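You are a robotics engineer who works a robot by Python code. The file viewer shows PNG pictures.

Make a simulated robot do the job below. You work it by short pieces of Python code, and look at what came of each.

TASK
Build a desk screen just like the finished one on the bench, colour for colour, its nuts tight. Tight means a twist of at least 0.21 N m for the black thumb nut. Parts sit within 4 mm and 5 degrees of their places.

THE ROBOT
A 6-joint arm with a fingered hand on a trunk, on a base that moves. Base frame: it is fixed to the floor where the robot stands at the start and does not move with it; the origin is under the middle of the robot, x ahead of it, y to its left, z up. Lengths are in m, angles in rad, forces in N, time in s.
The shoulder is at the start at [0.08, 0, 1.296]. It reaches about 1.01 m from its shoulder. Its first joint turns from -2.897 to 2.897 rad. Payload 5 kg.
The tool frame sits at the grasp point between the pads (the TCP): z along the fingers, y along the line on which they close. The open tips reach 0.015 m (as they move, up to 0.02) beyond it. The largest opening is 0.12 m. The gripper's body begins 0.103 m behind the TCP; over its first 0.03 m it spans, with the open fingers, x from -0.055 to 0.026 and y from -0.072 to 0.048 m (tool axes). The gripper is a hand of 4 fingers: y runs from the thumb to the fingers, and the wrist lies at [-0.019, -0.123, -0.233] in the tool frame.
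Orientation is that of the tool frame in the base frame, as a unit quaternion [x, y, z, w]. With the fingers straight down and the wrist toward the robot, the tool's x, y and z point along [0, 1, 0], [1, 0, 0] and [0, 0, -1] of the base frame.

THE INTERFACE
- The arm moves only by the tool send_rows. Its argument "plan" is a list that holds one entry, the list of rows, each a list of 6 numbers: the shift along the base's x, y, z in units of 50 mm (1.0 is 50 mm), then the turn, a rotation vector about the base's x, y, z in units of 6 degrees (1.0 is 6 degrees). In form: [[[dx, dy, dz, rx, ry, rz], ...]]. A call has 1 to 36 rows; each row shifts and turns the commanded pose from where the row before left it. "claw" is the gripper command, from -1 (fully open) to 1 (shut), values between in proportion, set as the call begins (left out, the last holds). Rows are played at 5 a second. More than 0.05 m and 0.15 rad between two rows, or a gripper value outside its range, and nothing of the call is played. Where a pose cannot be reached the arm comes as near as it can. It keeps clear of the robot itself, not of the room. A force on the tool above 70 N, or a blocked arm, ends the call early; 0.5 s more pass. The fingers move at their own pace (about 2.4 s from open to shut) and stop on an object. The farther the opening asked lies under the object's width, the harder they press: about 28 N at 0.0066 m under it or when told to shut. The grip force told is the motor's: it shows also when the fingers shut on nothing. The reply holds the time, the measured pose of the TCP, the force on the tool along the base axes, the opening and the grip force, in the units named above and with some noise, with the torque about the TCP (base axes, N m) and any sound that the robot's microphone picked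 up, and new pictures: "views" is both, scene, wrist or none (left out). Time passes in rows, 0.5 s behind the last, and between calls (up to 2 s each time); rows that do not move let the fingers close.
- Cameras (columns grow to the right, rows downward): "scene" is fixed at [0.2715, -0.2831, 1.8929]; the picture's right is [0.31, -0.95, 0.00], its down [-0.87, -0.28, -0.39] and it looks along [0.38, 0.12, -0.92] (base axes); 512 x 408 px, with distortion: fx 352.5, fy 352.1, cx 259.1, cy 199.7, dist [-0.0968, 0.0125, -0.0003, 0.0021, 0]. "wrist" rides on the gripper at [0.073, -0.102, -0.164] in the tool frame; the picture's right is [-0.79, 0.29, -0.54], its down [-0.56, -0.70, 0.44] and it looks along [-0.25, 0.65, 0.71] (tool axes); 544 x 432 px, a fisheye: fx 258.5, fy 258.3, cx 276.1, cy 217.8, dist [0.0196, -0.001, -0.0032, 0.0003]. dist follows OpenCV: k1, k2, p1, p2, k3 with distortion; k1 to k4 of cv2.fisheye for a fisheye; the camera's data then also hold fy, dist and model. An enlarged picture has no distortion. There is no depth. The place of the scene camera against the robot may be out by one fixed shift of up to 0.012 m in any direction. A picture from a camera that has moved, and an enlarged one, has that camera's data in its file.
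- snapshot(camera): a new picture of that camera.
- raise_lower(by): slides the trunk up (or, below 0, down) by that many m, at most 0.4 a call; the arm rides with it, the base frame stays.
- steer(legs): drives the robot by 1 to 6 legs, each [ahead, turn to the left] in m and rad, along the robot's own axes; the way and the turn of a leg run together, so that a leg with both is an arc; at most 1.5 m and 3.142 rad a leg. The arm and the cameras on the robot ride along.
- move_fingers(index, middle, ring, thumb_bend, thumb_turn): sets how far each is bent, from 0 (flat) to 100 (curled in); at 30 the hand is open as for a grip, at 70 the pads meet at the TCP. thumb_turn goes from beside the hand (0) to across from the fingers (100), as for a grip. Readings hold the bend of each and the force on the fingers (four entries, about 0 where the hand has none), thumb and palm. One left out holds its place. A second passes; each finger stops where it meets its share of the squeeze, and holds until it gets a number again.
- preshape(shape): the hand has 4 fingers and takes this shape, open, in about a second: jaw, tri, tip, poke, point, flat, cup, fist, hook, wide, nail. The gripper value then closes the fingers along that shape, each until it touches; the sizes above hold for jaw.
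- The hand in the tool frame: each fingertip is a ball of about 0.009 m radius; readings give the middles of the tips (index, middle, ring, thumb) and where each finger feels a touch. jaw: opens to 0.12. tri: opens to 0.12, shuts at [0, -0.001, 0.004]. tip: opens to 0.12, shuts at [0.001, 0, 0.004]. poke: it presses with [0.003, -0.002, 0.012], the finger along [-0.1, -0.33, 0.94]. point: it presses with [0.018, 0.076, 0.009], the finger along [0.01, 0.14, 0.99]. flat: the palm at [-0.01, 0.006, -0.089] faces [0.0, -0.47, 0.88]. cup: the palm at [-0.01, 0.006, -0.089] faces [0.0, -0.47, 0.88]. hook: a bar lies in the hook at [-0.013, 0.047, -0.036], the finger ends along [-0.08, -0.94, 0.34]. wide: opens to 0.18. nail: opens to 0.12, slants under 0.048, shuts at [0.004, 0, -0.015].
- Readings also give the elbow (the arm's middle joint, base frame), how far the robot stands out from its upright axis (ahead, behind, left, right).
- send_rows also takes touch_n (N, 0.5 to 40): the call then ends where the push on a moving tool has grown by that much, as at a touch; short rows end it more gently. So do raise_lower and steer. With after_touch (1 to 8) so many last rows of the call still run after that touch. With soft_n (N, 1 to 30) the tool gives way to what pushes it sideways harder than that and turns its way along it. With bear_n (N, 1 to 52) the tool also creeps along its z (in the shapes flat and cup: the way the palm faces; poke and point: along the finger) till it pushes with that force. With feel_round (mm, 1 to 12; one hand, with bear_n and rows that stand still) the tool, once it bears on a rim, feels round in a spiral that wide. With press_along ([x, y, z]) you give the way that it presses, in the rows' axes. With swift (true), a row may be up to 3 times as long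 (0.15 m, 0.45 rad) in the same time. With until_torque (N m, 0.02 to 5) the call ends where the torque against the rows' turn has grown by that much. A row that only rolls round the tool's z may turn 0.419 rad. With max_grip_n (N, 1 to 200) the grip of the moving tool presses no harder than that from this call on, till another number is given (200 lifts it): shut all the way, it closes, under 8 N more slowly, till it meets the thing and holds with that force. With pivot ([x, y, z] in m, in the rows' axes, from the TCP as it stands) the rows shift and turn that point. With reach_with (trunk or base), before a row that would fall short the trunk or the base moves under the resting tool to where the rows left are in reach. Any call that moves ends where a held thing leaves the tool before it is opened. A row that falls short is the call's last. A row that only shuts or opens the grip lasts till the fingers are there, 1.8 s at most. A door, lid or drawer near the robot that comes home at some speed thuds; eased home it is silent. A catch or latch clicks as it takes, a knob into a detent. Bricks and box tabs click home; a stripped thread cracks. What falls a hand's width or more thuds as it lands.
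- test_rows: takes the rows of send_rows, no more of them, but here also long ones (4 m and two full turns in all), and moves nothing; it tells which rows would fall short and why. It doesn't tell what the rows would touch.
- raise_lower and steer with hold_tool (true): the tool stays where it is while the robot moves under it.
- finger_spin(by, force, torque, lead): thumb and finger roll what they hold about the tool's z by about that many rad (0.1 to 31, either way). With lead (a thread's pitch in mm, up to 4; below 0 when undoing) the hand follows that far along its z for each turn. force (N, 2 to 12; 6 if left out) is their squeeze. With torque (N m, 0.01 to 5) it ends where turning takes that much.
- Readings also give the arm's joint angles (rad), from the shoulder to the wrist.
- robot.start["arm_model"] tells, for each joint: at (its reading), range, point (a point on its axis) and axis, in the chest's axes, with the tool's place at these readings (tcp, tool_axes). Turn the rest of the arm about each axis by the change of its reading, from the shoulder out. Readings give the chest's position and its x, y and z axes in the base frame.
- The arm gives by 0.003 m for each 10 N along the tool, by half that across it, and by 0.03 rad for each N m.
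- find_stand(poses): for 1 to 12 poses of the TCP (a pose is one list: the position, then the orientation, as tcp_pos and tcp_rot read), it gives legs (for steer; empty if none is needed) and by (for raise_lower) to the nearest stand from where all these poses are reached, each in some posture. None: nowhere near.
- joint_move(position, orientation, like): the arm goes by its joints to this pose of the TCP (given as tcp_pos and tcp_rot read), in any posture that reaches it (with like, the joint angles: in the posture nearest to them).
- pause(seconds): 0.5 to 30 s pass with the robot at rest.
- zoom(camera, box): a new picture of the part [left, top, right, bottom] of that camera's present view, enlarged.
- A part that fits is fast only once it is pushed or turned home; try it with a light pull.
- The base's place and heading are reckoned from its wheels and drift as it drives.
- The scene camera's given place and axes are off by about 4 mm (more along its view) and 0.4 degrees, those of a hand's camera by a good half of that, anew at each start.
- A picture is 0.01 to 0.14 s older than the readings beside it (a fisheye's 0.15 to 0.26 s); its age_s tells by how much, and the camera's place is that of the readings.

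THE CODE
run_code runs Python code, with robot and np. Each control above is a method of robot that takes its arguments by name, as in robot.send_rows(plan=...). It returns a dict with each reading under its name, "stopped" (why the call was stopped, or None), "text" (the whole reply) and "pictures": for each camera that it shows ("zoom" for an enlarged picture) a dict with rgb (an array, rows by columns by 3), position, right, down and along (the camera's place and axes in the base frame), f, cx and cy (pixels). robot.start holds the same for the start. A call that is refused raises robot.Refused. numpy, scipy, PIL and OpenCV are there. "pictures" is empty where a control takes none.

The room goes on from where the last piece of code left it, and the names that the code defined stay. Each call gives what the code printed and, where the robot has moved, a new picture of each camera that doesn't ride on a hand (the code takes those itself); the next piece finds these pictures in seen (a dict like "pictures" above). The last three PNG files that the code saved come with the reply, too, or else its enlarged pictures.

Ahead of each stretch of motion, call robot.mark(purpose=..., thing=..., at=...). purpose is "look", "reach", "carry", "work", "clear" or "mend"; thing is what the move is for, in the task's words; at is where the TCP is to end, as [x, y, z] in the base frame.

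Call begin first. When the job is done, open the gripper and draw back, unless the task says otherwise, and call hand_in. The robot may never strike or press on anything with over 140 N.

Request:
begin()

```text
The code runs in /workdir/runs/start0.
t: 0.0
tcp_pos: [0.5497, 0.2314, 0.9457]
tcp_rot: [0.708, 0.706, 0.0, 0.001]
wrist_force: [-0.9, -0.1, 0.0]
ft_torque: [0.01, -0.03, -0.02]
gripper_width: 0.1195
finger_force: 0.3
shape: jaw
bend: [30.0, 30.0, 30.0, 30.0, 97.0]
finger forces: [0.0, 0.1, 0.1, 0.0, 0.0, 0.0]
fingertips: [[0.0076, 0.0677, 0.0044], [-0.014, 0.069, 0.0054], [-0.0357, 0.0689, 0.0], [0.0, -0.0692, 0.0017]]
joint angles: [-0.548, 0.347, 0.0, 2.168, -0.34, -1.925, 0.332]
elbow: [0.2281, 0.0924, 0.9263]
trunk travel left (down, up): [-0.575, 0.265]
robot x, y, heading: [0.0004, 0.0041, -0.007]
stands out: [0.641, 0.296, 0.338, 0.338]
chest position: [-0.0004, -0.0003, 1.2959]
chest axes: [[1.0, 0.0, -0.0001], [0.0, 1.0, -0.0001], [0.0001, 0.0001, 1.0]]
at 0 s; pictures: scene
```

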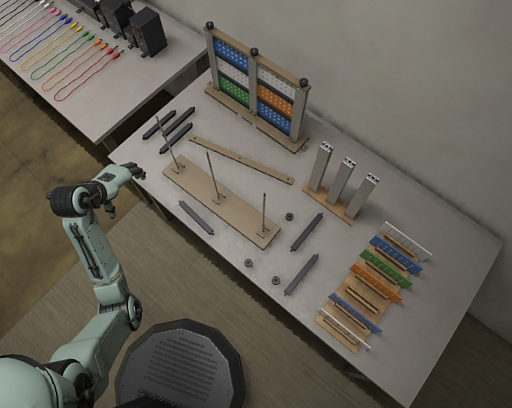

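```python
import json
s=robot.start
for k,v in s.items():
    if k not in('pictures',): print(k, v if k!='text' else '')
p=s['pictures']['scene']
print({k:v for k,v in p.items() if k!='rgb'})
from PIL import Image
def save(pic,name):
    Image.fromarray(pic['rgb']).save(name)
z1=robot.zoom(camera='scene',box=[190,10,330,160])
print(z1['pictures'].keys())
z=z1['pictures']['zoom']; print(z['rgb'].shape,{k:v for k,v in z.items() if k!='rgb'})
save(z,'z1.png')
z2=robot.zoom(camera='scene',box=[130,95,310,260])['pictures']['zoom'];save(z2,'z2.png')
z3=robot.zoom(camera='scene',box=[300,210,445,360])['pictures']['zoom'];save(z3,'z3.png')
```

```text
stopped None
text 
t 0.0
tcp_pos [0.5497, 0.2314, 0.9457]
tcp_rot [0.708, 0.706, 0.0, 0.001]
wrist_force [-0.9, -0.1, 0.0]
ft_torque [0.01, -0.03, -0.02]
gripper_width 0.1195
finger_force 0.3
shape jaw
bend [30.0, 30.0, 30.0, 30.0, 97.0]
finger forces [0.0, 0.1, 0.1, 0.0, 0.0, 0.0]
fingertips [[0.0076, 0.0677, 0.0044], [-0.014, 0.069, 0.0054], [-0.0357, 0.0689, 0.0], [0.0, -0.0692, 0.0017]]
joint angles [-0.548, 0.347, 0.0, 2.168, -0.34, -1.925, 0.332]
elbow [0.2281, 0.0924, 0.9263]
trunk travel left (down, up) [-0.575, 0.265]
robot x, y, heading [0.0004, 0.0041, -0.007]
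stands out [0.641, 0.296, 0.338, 0.338]
chest position [-0.0004, -0.0003, 1.2959]
chest axes [[1.0, 0.0, -0.0001], [0.0, 1.0, -0.0001], [0.0001, 0.0001, 1.0]]
arm_model {'at': [-0.54768, 0.3475, 0.0, 2.1684, -0.34034, -1.92457, 0.33109], 'range': [[-2.86234, 2.86234], [-1.15192, 2.16421], [0.0, 0.0], [0.03491, 2.56563], [-2.86234, 2.86234], [-2.00713, 2.00713], [-3.00197, 3.00197]], 'point': [[0.0799, -0.0001, 0.1051], [0.0799, -0.0001, 0.0001], [0.1154, 0.0216, -0.1148], [0.2294, 0.0911, -0.3695], [0.3105, 0.1406, -0.304], [0.4261, 0.211, -0.1167], [0.4682, 0.2111, -0.1726]], 'axis': [[0.0001, 0.0001, -1.0], [0.5207, -0.8537, 0.0], [0.0, 0.0, 0.0], [0.5207, -0.8537, 0.0], [0.4999, 0.3049, 0.8106], [0.2599, -0.9457, 0.1954], [0.6018, 0.0003, -0.7987]], 'slides': [False, False, False, False, False, False, False], 'tcp': [0.549, 0.2306, -0.3497], 'tool_axes': [[-0.0002, 1.0, 0.0002], [1.0, 0.0002, -0.0001], [-0.0001, 0.0002, -1.0]]}
{'position': array([ 0.2715, -0.2831,  1.8929]), 'right': array([ 0.3064, -0.9519,  0.    ]), 'down': array([-0.8749, -0.2816, -0.394 ]), 'along': array([ 0.375 ,  0.1207, -0.9191]), 'f': 352.5, 'cx': 259.1, 'cy': 199.7, 'fy': 352.1, 'dist': array([-0.0968,  0.0125, -0.0003,  0.0021,  0.    ]), 'model': 'radial', 'age_s': 0.056}
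dict_keys(['zoom'])
(410, 512, 3) {'position': array([ 0.2715, -0.2831,  1.8929]), 'right': array([ 0.3064, -0.9519,  0.    ]), 'down': array([-0.8749, -0.2816, -0.394 ]), 'along': array([ 0.375 ,  0.1207, -0.9191]), 'f': 922.2, 'cx': 254.2, 'cy': 513.7, 'age_s': 0.056}
at 0 s; pictures: z1.png, z2.png, z3.png
```

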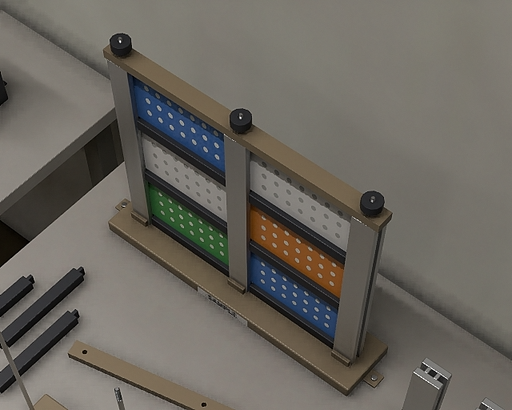

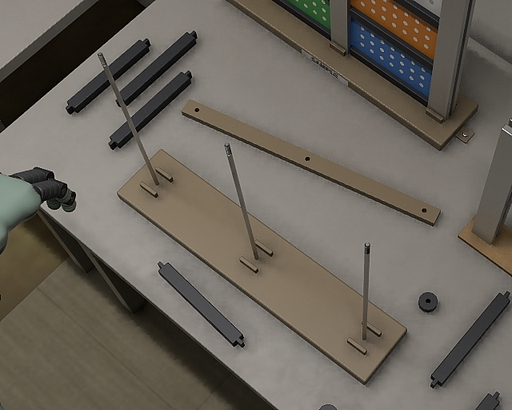

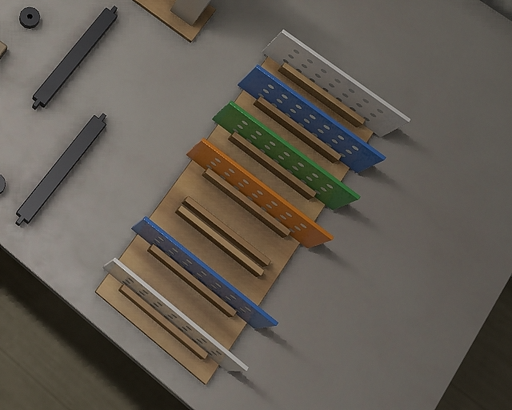

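```python
Z={}
def zoom(name,box,cam='scene',up=2):
    z=robot.zoom(camera=cam,box=box)['pictures']['zoom']
    Z[name]=z
    im=Image.fromarray(z['rgb'])
    im=im.resize((im.width*up,im.height*up),Image.LANCZOS)
    im.save(name+'.png')
    return z
zoom('posts',[298,135,388,230])
zoom('sampL',[198,15,268,115])
zoom('sampR',[245,45,320,155])
```

```text
at 0 s; pictures: posts.png, sampL.png, sampR.png
```

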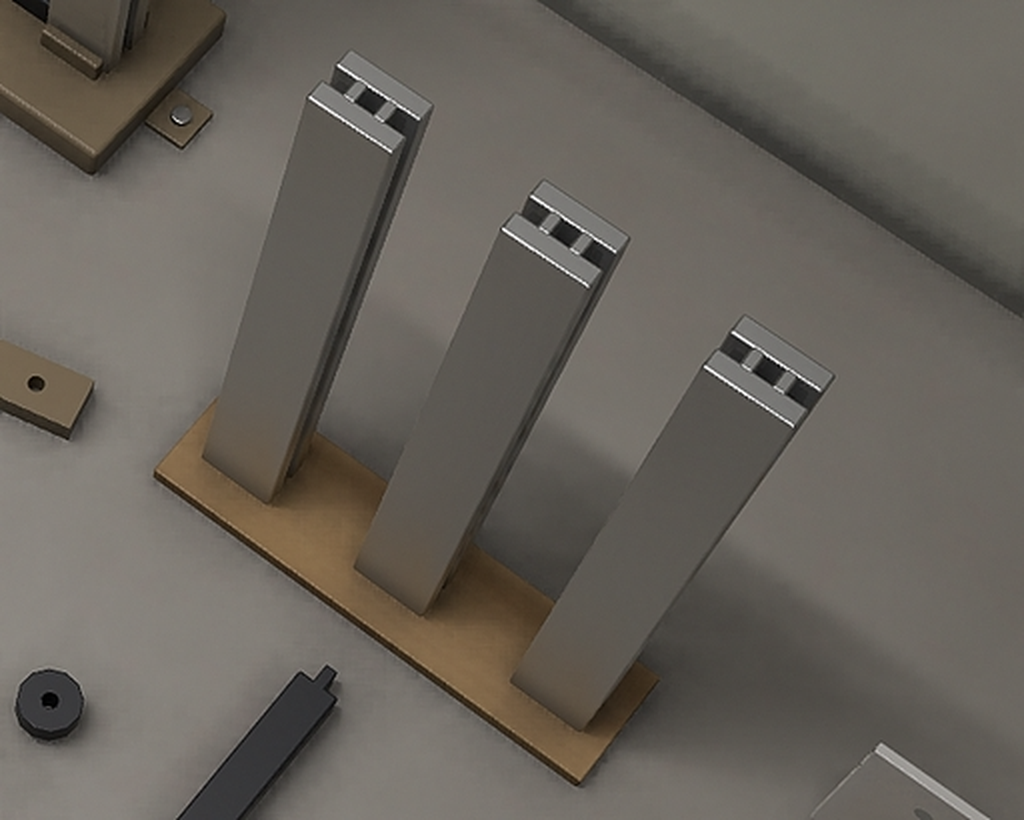

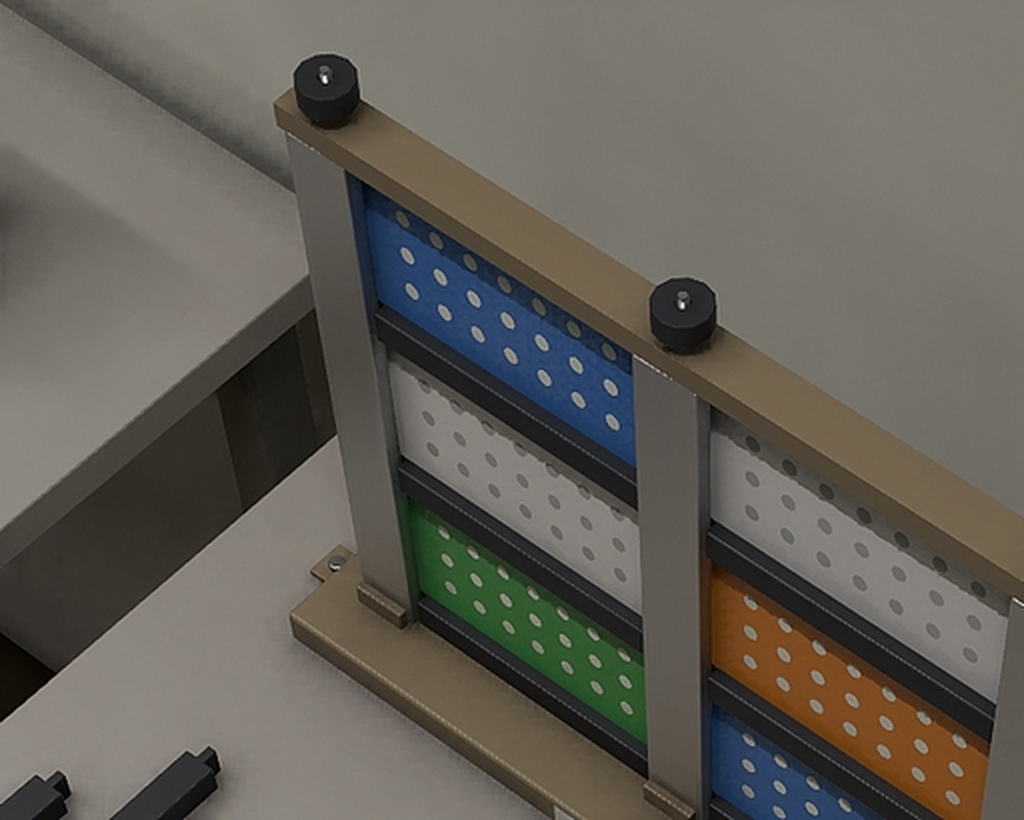

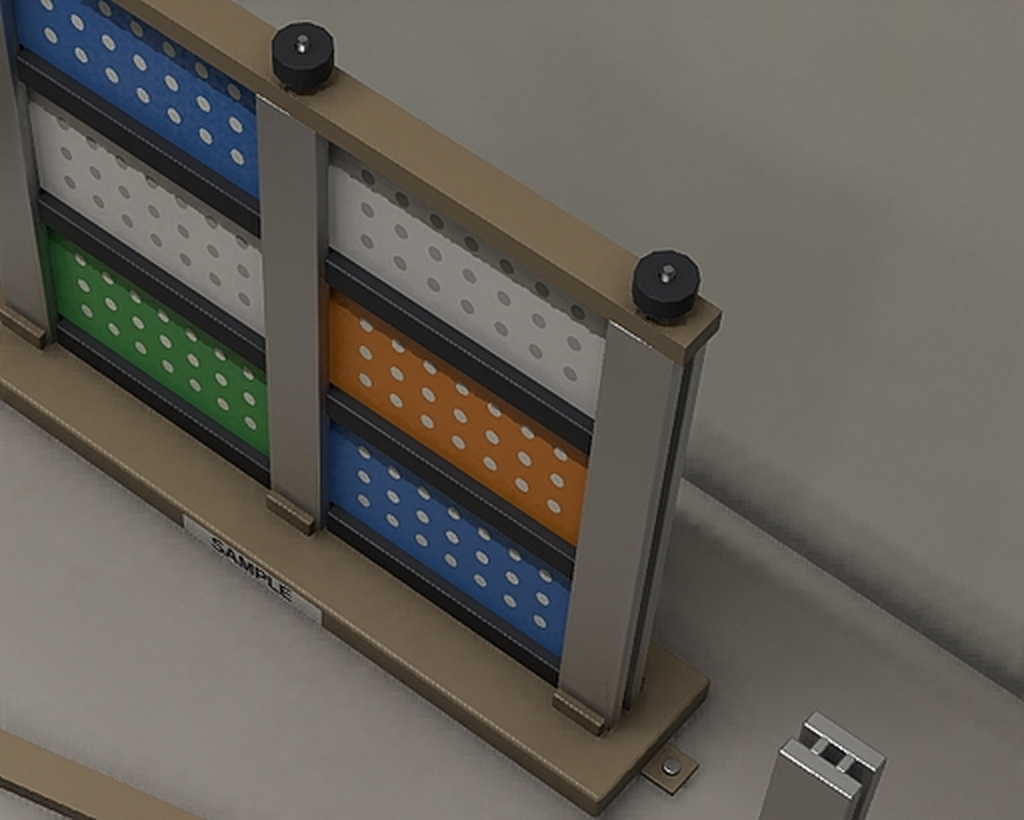

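```python
zoom('baseL',[135,100,220,185])
zoom('baseR',[205,170,300,255])
zoom('railsR',[235,200,335,300])
```

```text
at 0 s; pictures: baseL.png, baseR.png, railsR.png
```

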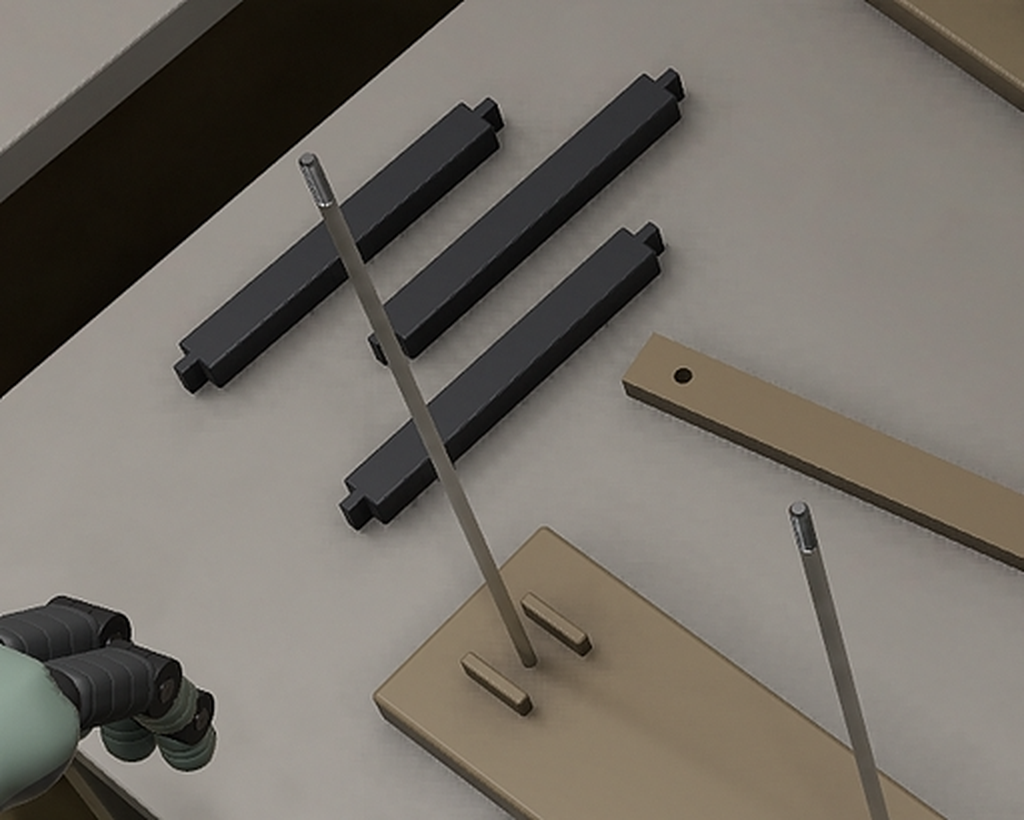

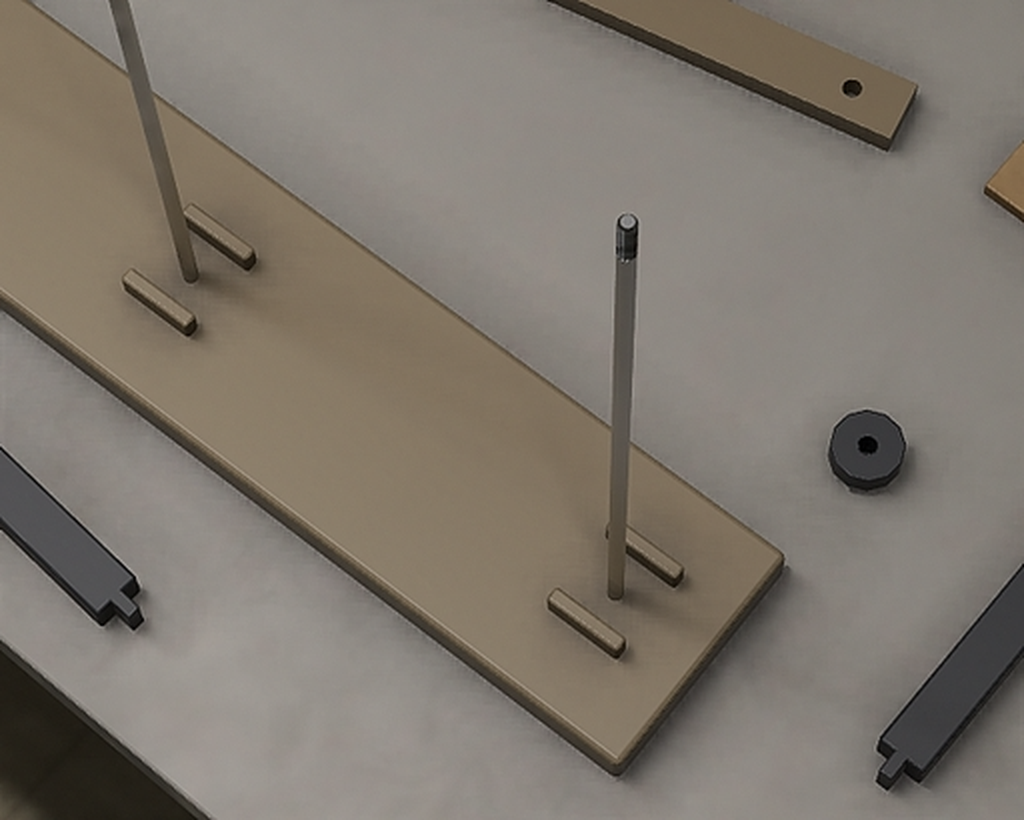

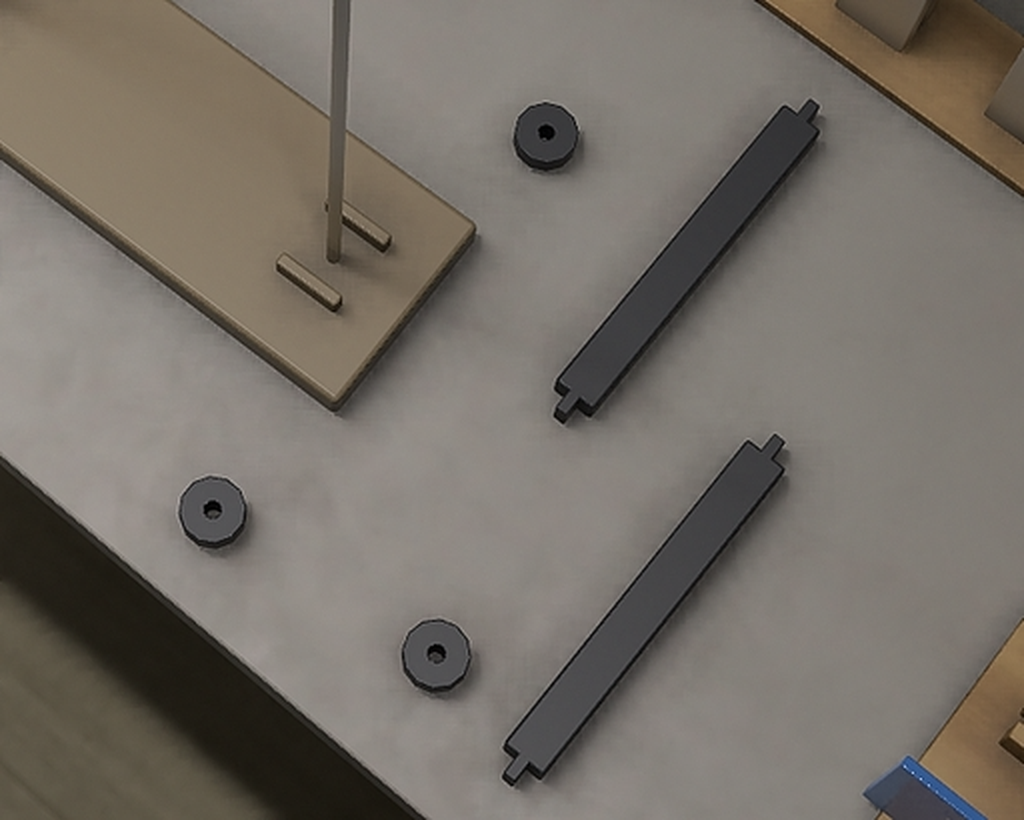

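```python
zoom('rackFar',[345,215,440,310])
zoom('rackNear',[308,270,398,360])
zoom('mid',[155,125,305,245])
```

```text
at 0 s; pictures: rackFar.png, rackNear.png, mid.png
```

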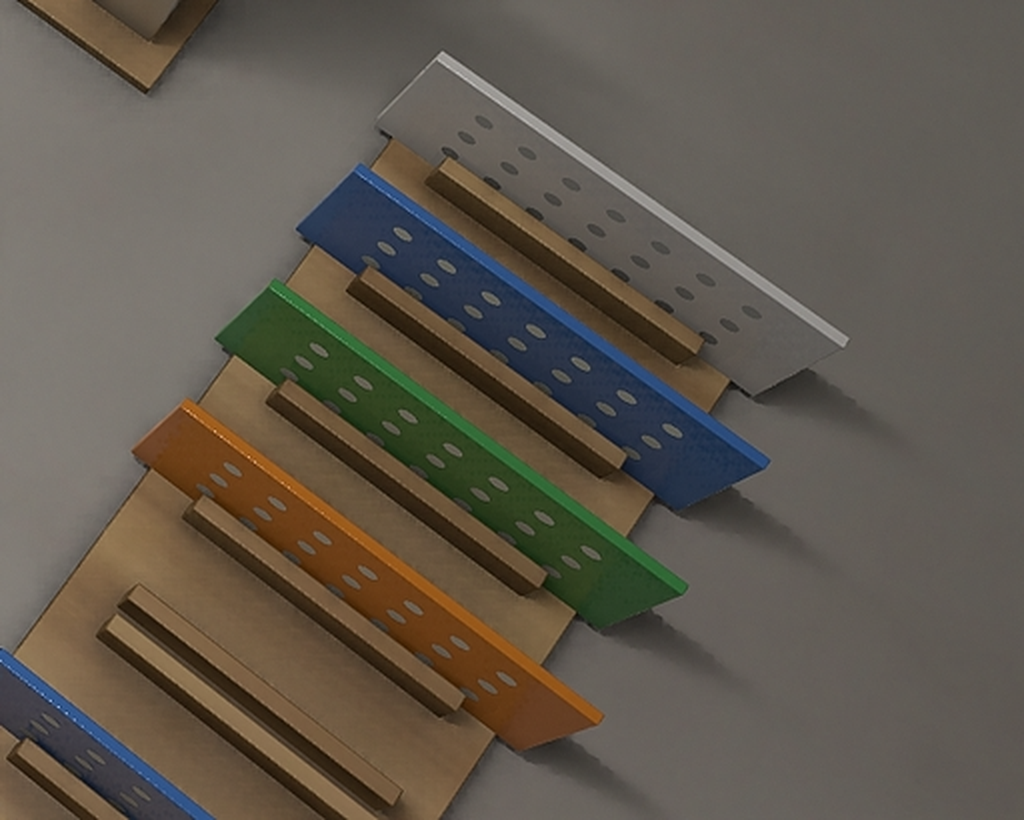

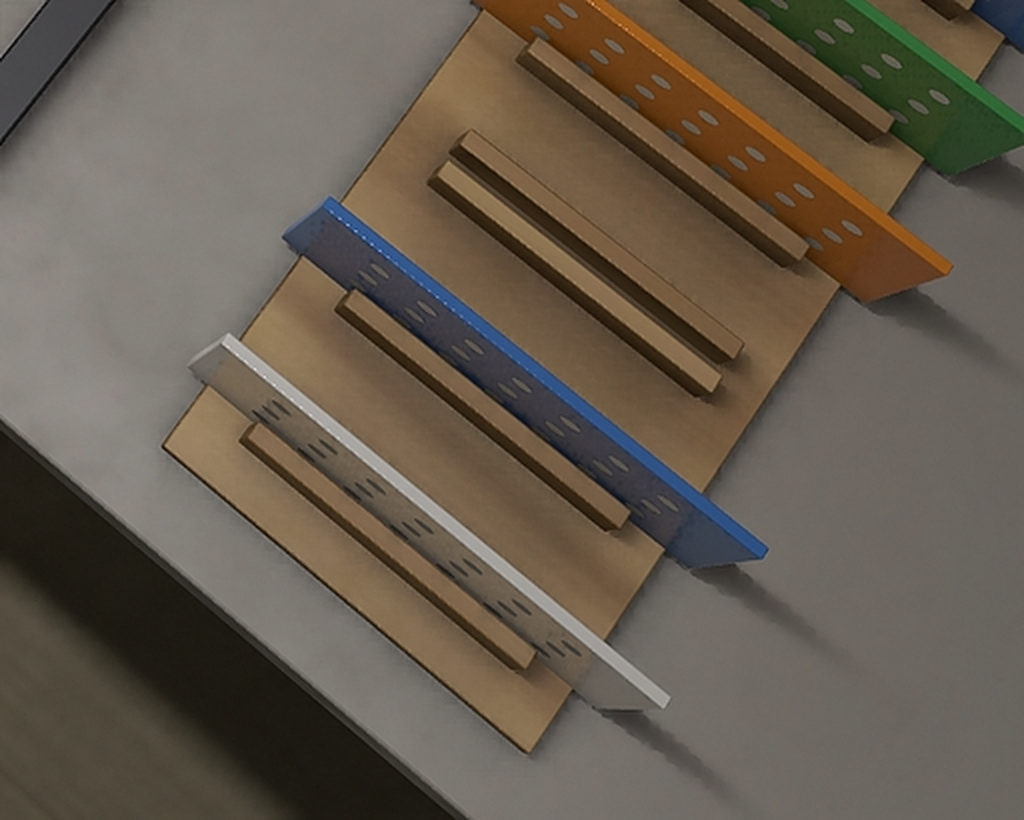

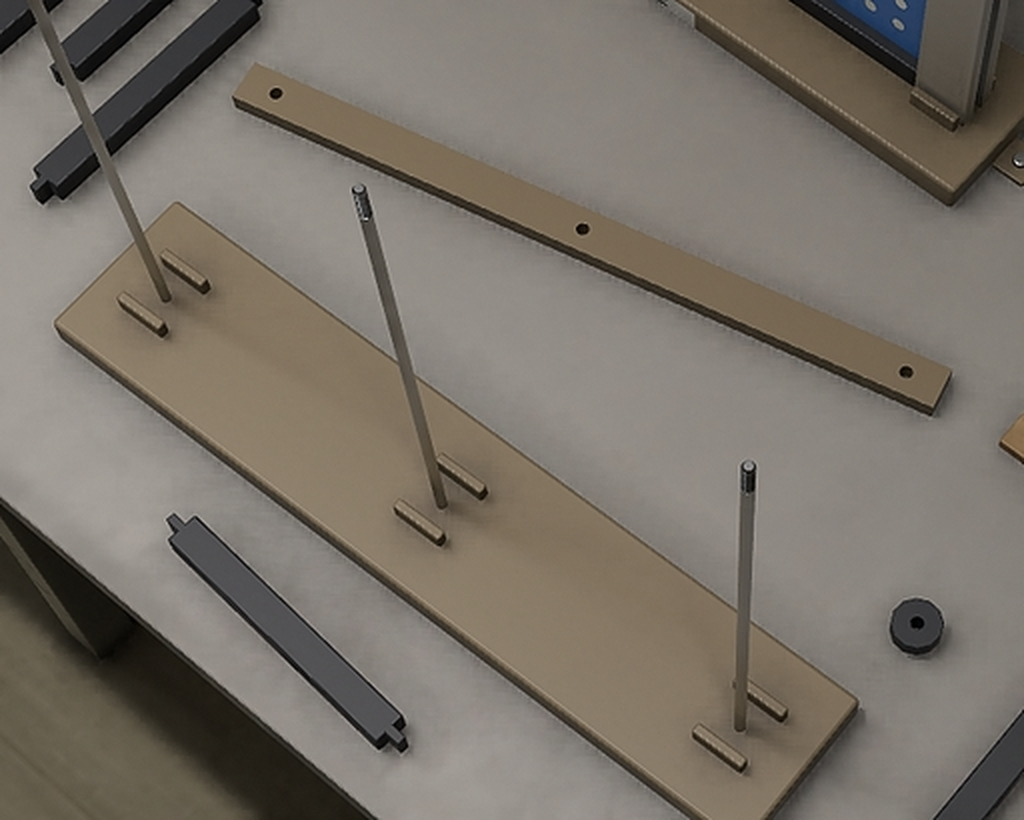

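```python
w=robot.snapshot(camera='wrist')
W0=w['pictures']['wrist']
print({k:v for k,v in W0.items() if k!='rgb'})
Image.fromarray(W0['rgb']).resize((1088,864),Image.LANCZOS).save('w0.png')
S0=robot.snapshot(camera='scene')['pictures']['scene']
Image.fromarray(S0['rgb']).resize((1024,816),Image.LANCZOS).save('s0.png')
import os; print(os.getcwd(), os.listdir('.'))
```

```text
{'position': array([0.4484, 0.3039, 1.1096]), 'right': array([ 0.2897, -0.7884,  0.5427]), 'down': array([-0.6993, -0.5615, -0.4423]), 'along': array([ 0.6535, -0.2514, -0.714 ]), 'f': 258.5, 'cx': 276.1, 'cy': 217.8, 'fy': 258.3, 'dist': array([ 0.0196, -0.001 , -0.0032,  0.0003]), 'model': 'fisheye', 'age_s': 0.243}
/workdir/runs/start0 ['rackFar.png', 'now.json', '.link', 's0.png', '.new', 'posts.png', '.mark', '.shown', 'z3.png', 'z1.png', 'railsR.png', 'printed.txt', 'rackNear.png', 'w0.png', 'pics', 'z2.png', 'sampR.png', 'mid.png', 'baseR.png', 'baseL.png', 'sampL.png']
at 0 s; pictures: w0.png, s0.png
```

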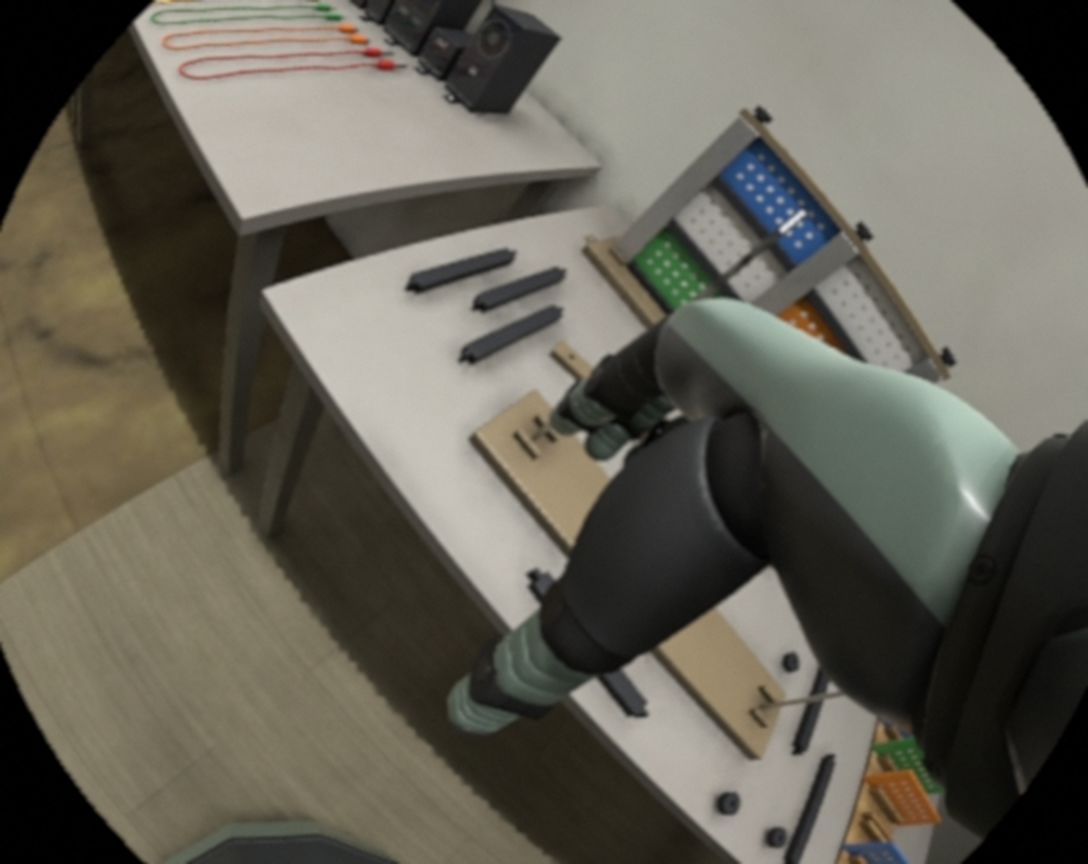

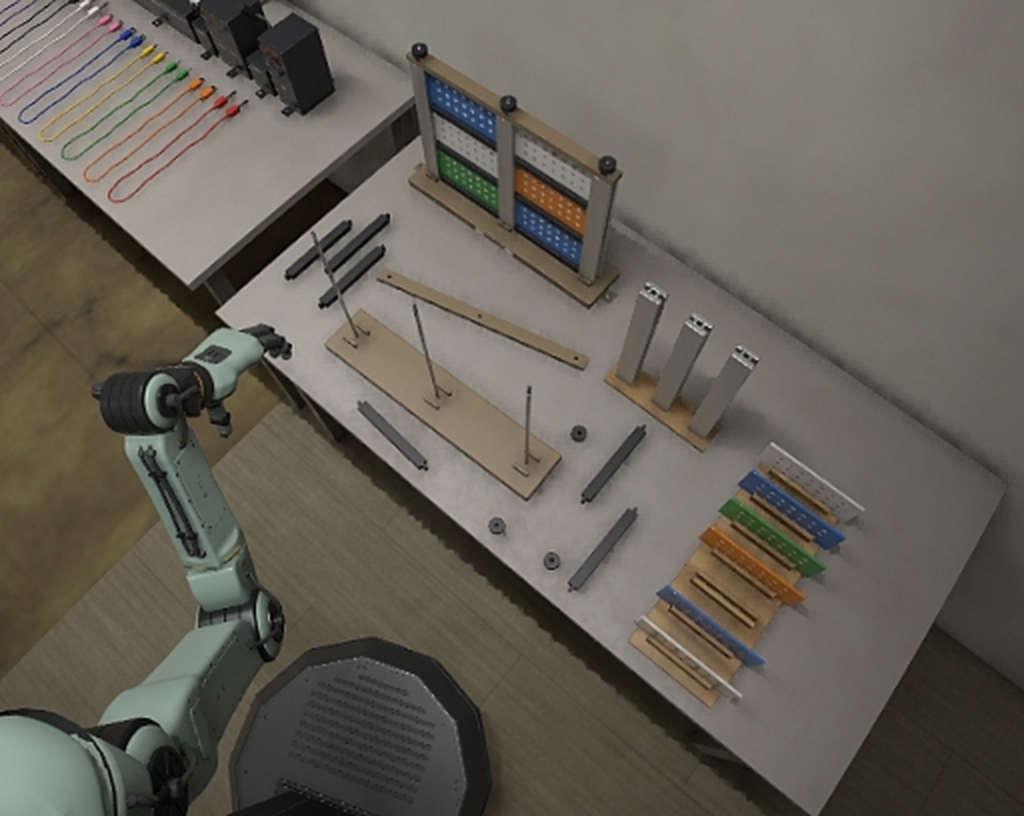

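```python
zoom('wA',[195,110,305,198],'wrist')
zoom('wB',[225,160,315,232],'wrist')
zoom('wC',[330,310,450,430],'wrist')
for n in ['wA','wB','wC']: print({k:v for k,v in Z[n].items() if k!='rgb'},Z[n]['rgb'].shape)
```

```text
{'position': array([0.4484, 0.3039, 1.1096]), 'right': array([ 0.2897, -0.7884,  0.5427]), 'down': array([-0.6993, -0.5615, -0.4423]), 'along': array([ 0.6535, -0.2514, -0.714 ]), 'f': 1177.1, 'cx': 404.2, 'cy': 586.2, 'age_s': 0.243} (544, 544, 3)
{'position': array([0.4484, 0.3039, 1.1096]), 'right': array([ 0.2897, -0.7884,  0.5427]), 'down': array([-0.6993, -0.5615, -0.4423]), 'along': array([ 0.6535, -0.2514, -0.714 ]), 'f': 1522.0, 'cx': 309.6, 'cy': 404.8, 'age_s': 0.243} (544, 544, 3)
{'position': array([0.4484, 0.3039, 1.1096]), 'right': array([ 0.2897, -0.7884,  0.5427]), 'down': array([-0.6993, -0.5615, -0.4423]), 'along': array([ 0.6535, -0.2514, -0.714 ]), 'f': 569.9, 'cx': -101.7, 'cy': -215.2, 'age_s': 0.243} (544, 544, 3)
at 0 s; pictures: wA.png, wB.png, wC.png
```

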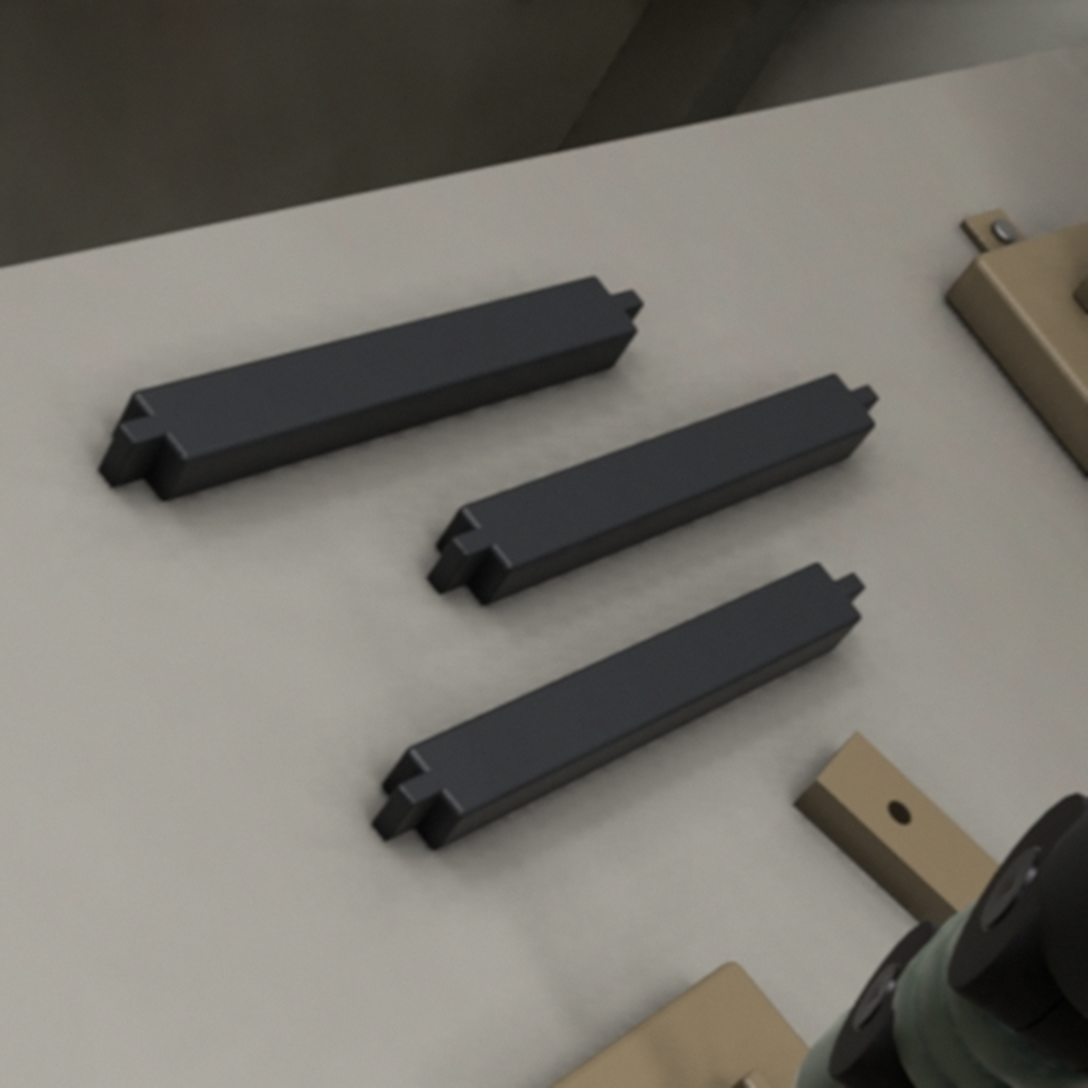

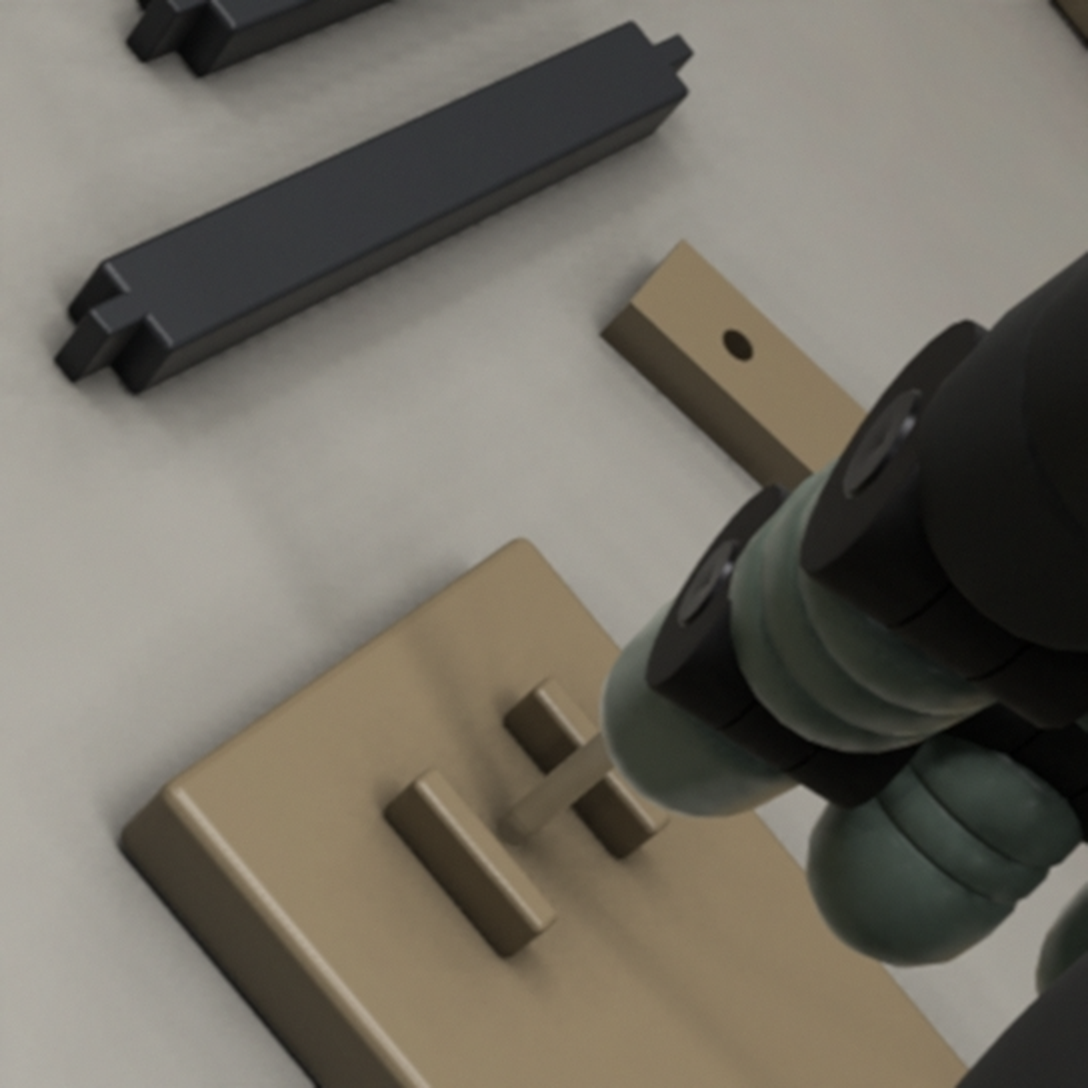

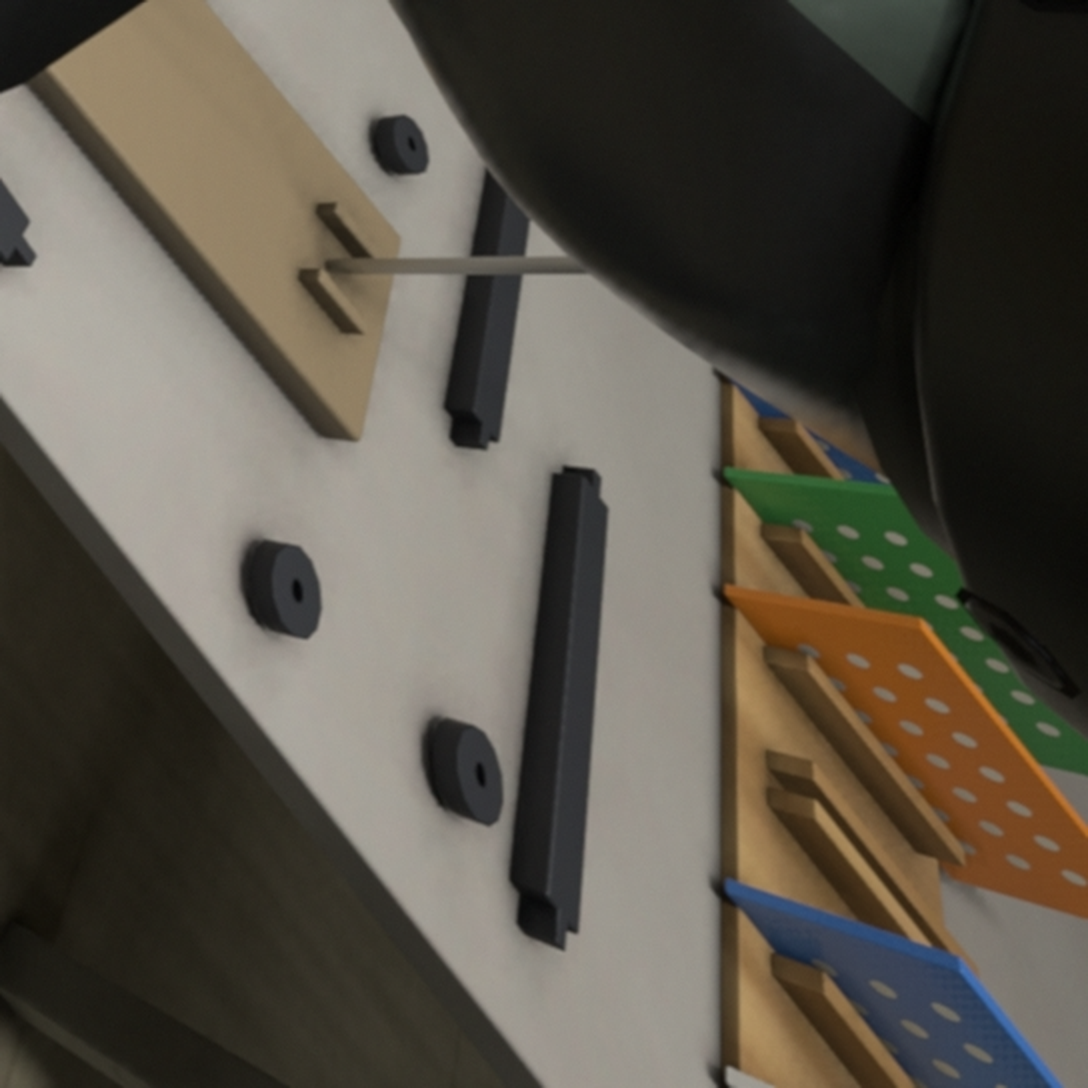

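```python
import cv2
from scipy.spatial.transform import Rotation as Rot
from scipy.optimize import least_squares
np.set_printoptions(precision=4,suppress=True,linewidth=160)
def camR(c): 
    M=np.array([c['right'],c['down'],c['along']]).T
    u,_,vt=np.linalg.svd(M); return u@vt
def nrm(c,uv,up=2):
    u,v=[(x+0.5)/up-0.5 for x in uv]
    if 'model' in c:
        K=np.array([[c['f'],0,c['cx']],[0,c['fy'],c['cy']],[0,0,1.]])
        P=np.array([[[u,v]]],float)
        if c['model']=='fisheye': q=cv2.fisheye.undistortPoints(P,K,np.array(c['dist']))
        else: q=cv2.undistortPoints(P,K,np.array(c['dist']))
        x,y=q[0,0]
    else: x,y=(u-c['cx'])/c['f'],(v-c['cy'])/c['f']
    d=np.array([x,y,1.]); return d/np.linalg.norm(d)
def ray(c,uv,up=2):
    if isinstance(c,str): c=Z[c]
    return np.array(c['position']),camR(c)@nrm(c,uv,up)
def tri(rays):
    A=np.zeros((3,3));b=np.zeros(3)
    for o,d in rays:
        M=np.eye(3)-np.outer(d,d);A+=M;b+=M@o
    p=np.linalg.solve(A,b)
    return p,[round(1000*np.linalg.norm(np.cross(p-o,d)),1) for o,d in rays]
def onz(c,uv,z,up=2):
    o,d=ray(c,uv,up); return o+d*(z-o[2])/d[2]
pairs={
'barhole L':(('baseL',(683,376)),('wB',(737,345))),
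'bar corner':(('baseL',(654,334)),('wB',(683,240))),
'bar corner2':(('baseL',(623,380)),('wB',(631,301))),
'rodL foot':(('baseL',(529,662)),('wB',(515,828))),
'rail3 near L':(('baseL',(345,482)),('wB',(106,263))),
'rail3 far L':(('baseL',(624,228)),('wB',(633,22))),
'rail1 near L':(('baseL',(181,345)),('wA',(135,393))),
'rail1 far L':(('baseL',(463,103)),('wA',(596,277))),
'nut1':(('railsR',(546,132)),('wC',(411,144))),
'nut2':(('railsR',(213,509)),('wC',(297,591))),
'nut3':(('railsR',(436,653)),('wC',(480,773))),
'rodR foot':(('railsR',(333,259)),('wC',(331,266))),
'orange top':(('rackFar',(184,403)),('wC',(921,621))),
'screw':(('sampL',(337,563)),('wA',(1003,230))),
}
for k,v in pairs.items():
    print(k,*tri([ray(*a) for a in v]))
```

```text
barhole L [0.9143 0.1868 0.7336] [np.float64(1.7), np.float64(1.7)]
bar corner [0.9298 0.2059 0.7337] [np.float64(1.5), np.float64(1.5)]
bar corner2 [0.9054 0.2099 0.7332] [np.float64(1.4), np.float64(1.4)]
rodL foot [0.7676 0.1911 0.744 ] [np.float64(1.1), np.float64(1.1)]
rail3 near L [0.8229 0.2958 0.7389] [np.float64(1.4), np.float64(1.4)]
rail3 far L [0.9731 0.2364 0.7364] [np.float64(1.8), np.float64(1.8)]
rail1 near L [0.8631 0.3877 0.7374] [np.float64(1.5), np.float64(1.5)]
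rail1 far L [1.0119 0.3263 0.7361] [np.float64(1.8), np.float64(1.8)]
nut1 [ 0.7147 -0.2517  0.7364] [np.float64(1.2), np.float64(1.2)]
nut2 [ 0.5149 -0.1667  0.7366] [np.float64(0.5), np.float64(0.5)]
nut3 [ 0.4874 -0.2706  0.7362] [np.float64(0.1), np.float64(0.1)]
rodR foot [ 0.631  -0.1816  0.7418] [np.float64(0.1), np.float64(0.1)]
orange top [ 0.6005 -0.4939  0.807 ] [np.float64(0.2), np.float64(0.2)]
screw [1.1973 0.2335 0.726 ] [np.float64(1.6), np.float64(1.6)]
at 0 s; pictures: none, as the robot has not moved
```

```python
th=np.arctan2(-0.1366,0.3727)
N=np.array([np.cos(th),np.sin(th),0]);U=np.array([-np.sin(th),np.cos(th),0]);EZ=np.array([0,0,1.])
def nu(p): return np.array([p@N,p@U,p[2]])
def above(c,uv,foot,up=2):
    o,d=ray(c,uv,up)
    t=((foot[:2]-o[:2])@d[:2])/(d[:2]@d[:2]); p=o+t*d
    return p,np.linalg.norm(p[:2]-foot[:2])
print(np.degrees(th))
fL=onz('baseL',(529,662),0.742);fM=onz('baseR',(191,278),0.742);fR=onz('baseR',(616,595),0.742)
for f in(fL,fM,fR):print('foot',f,nu(f))
print(above('baseL',(307,159),fL),above('baseL',(798,509),fM),above('baseR',(627,221),fR))
print('thread start',above('baseR',(627,256),fR))
print('base corners',[nu(onz(c,uv,0.742)) for c,uv in [('baseL',(374,696)),('baseL',(544,526)),('baseR',(785,557)),('baseR',(619,766))]])
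print('ribs',[nu(onz('baseR',uv,0.750)) for uv in [(547,598),(556,589),(626,641),(617,650),(684,569),(675,578)]])
# posts
for z in(0.726,):
    b=[onz('posts',uv,z) for uv in [(203,456),(271,504),(355,569),(424,616),(511,682),(583,731)]]
    print('post bottoms',[nu(x) for x in b])
    for x,uv in zip(b,[(307,98),(393,153),(502,231),(589,287),(704,367),(794,426)]):
        p,e=above('posts',uv,x);print(nu(p),e)
print('holder',[nu(onz('posts',uv,0.726)) for uv in [(154,471),(580,780),(659,679)]])
print('table',[nu(onz(S0,uv,0.72)) for uv in [(216,313),(815,815),(1005,485)]])
print('bar',[nu(onz('mid',uv,0.733)) for uv in [(276,93),(582,229),(906,372),(255,64),(233,97),(952,371),(934,407)]])
print('rail',[nu(onz('railsR',uv,0.736)) for uv in [(749,441),(784,468),(505,744),(541,770),(774,435),(785,443),(503,771),(515,780)]])
```

```text
-20.128623997756087
foot [0.7695 0.1927 0.742 ] [0.6562 0.4457 0.742 ]
foot [0.7002 0.0053 0.742 ] [0.6556 0.2459 0.742 ]
foot [ 0.6311 -0.1821  0.742 ] [0.6552 0.0462 0.742 ]
(array([0.7699, 0.1923, 1.063 ]), np.float64(0.0005360412409252215)) (array([0.7003, 0.0052, 1.064 ]), np.float64(0.00014982873608203963)) (array([ 0.631 , -0.1816,  1.0662]), np.float64(0.0005133175181892539))
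thread start (array([ 0.6311, -0.1819,  1.0428]), np.float64(0.00019348437491470728))
base corners [array([0.6079, 0.4832, 0.742 ]), array([0.7051, 0.4833, 0.742 ]), array([0.7038, 0.0072, 0.742 ]), array([0.6064, 0.0071, 0.742 ])]
ribs [array([0.6372, 0.0633, 0.75  ]), array([0.6418, 0.0628, 0.75  ]), array([0.6419, 0.0315, 0.75  ]), array([0.6373, 0.032 , 0.75  ]), array([0.6756, 0.0316, 0.75  ]), array([0.671 , 0.0321, 0.75  ])]
post bottoms [array([0.8934, 0.0255, 0.726 ]), array([ 0.8927, -0.0104,  0.726 ]), array([ 0.8896, -0.0555,  0.726 ]), array([ 0.8895, -0.0903,  0.726 ]), array([ 0.8869, -0.1352,  0.726 ]), array([ 0.8869, -0.1704,  0.726 ])]
[0.8932 0.0262 1.0134] 0.0007054478175168938
[ 0.8923 -0.0093  1.0146] 0.001155308287077038
[ 0.8894 -0.0548  1.0148] 0.0007486129263377585
[ 0.8893 -0.089   1.0146] 0.0013294311757005386
[ 0.8869 -0.1346  1.0152] 0.0006064224694009218
[ 0.8869 -0.1688  1.0143] 0.0015769021909319107
holder [array([0.8746, 0.038 , 0.726 ]), array([ 0.8679, -0.1808,  0.726 ]), array([ 0.926 , -0.1831,  0.726 ])]
table [array([0.53  , 0.7179, 0.72  ]), array([ 0.4856, -0.6327,  0.72  ]), array([ 1.1543, -0.6541,  0.72  ])]
bar [array([0.7959, 0.4926, 0.733 ]), array([0.8347, 0.297 , 0.733 ]), array([0.8742, 0.1011, 0.733 ]), array([0.8031, 0.5154, 0.733 ]), array([0.7787, 0.5102, 0.733 ]), array([0.8901, 0.0817, 0.733 ]), array([0.8664, 0.0767, 0.733 ])]
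rail [array([ 0.7001, -0.1363,  0.736 ]), array([ 0.6996, -0.1541,  0.736 ]), array([ 0.5391, -0.1294,  0.736 ]), array([ 0.5398, -0.1466,  0.736 ]), array([ 0.7086, -0.143 ,  0.736 ]), array([ 0.7086, -0.1485,  0.736 ]), array([ 0.5302, -0.135 ,  0.736 ]), array([ 0.5303, -0.1408,  0.736 ])]
at 0 s; pictures: none, as the robot has not moved
```

```python
def crop(name,box,k=4,out='crop.png',up=2,grid=False):
    im=Image.fromarray(Z[name]['rgb'])
    b=[int(x/up) for x in box]
    c=im.crop(b).resize(((b[2]-b[0])*k*up,(b[3]-b[1])*k*up),Image.BICUBIC)
    c.save(out); return c
crop('posts',[290,36,450,176],k=6,out='c1.png')
crop('posts',[690,300,850,440],k=6,out='c2.png')
zoom('wS',[290,45,480,200],'wrist')
```

```text
at 0 s; pictures: c1.png, c2.png, wS.png
```

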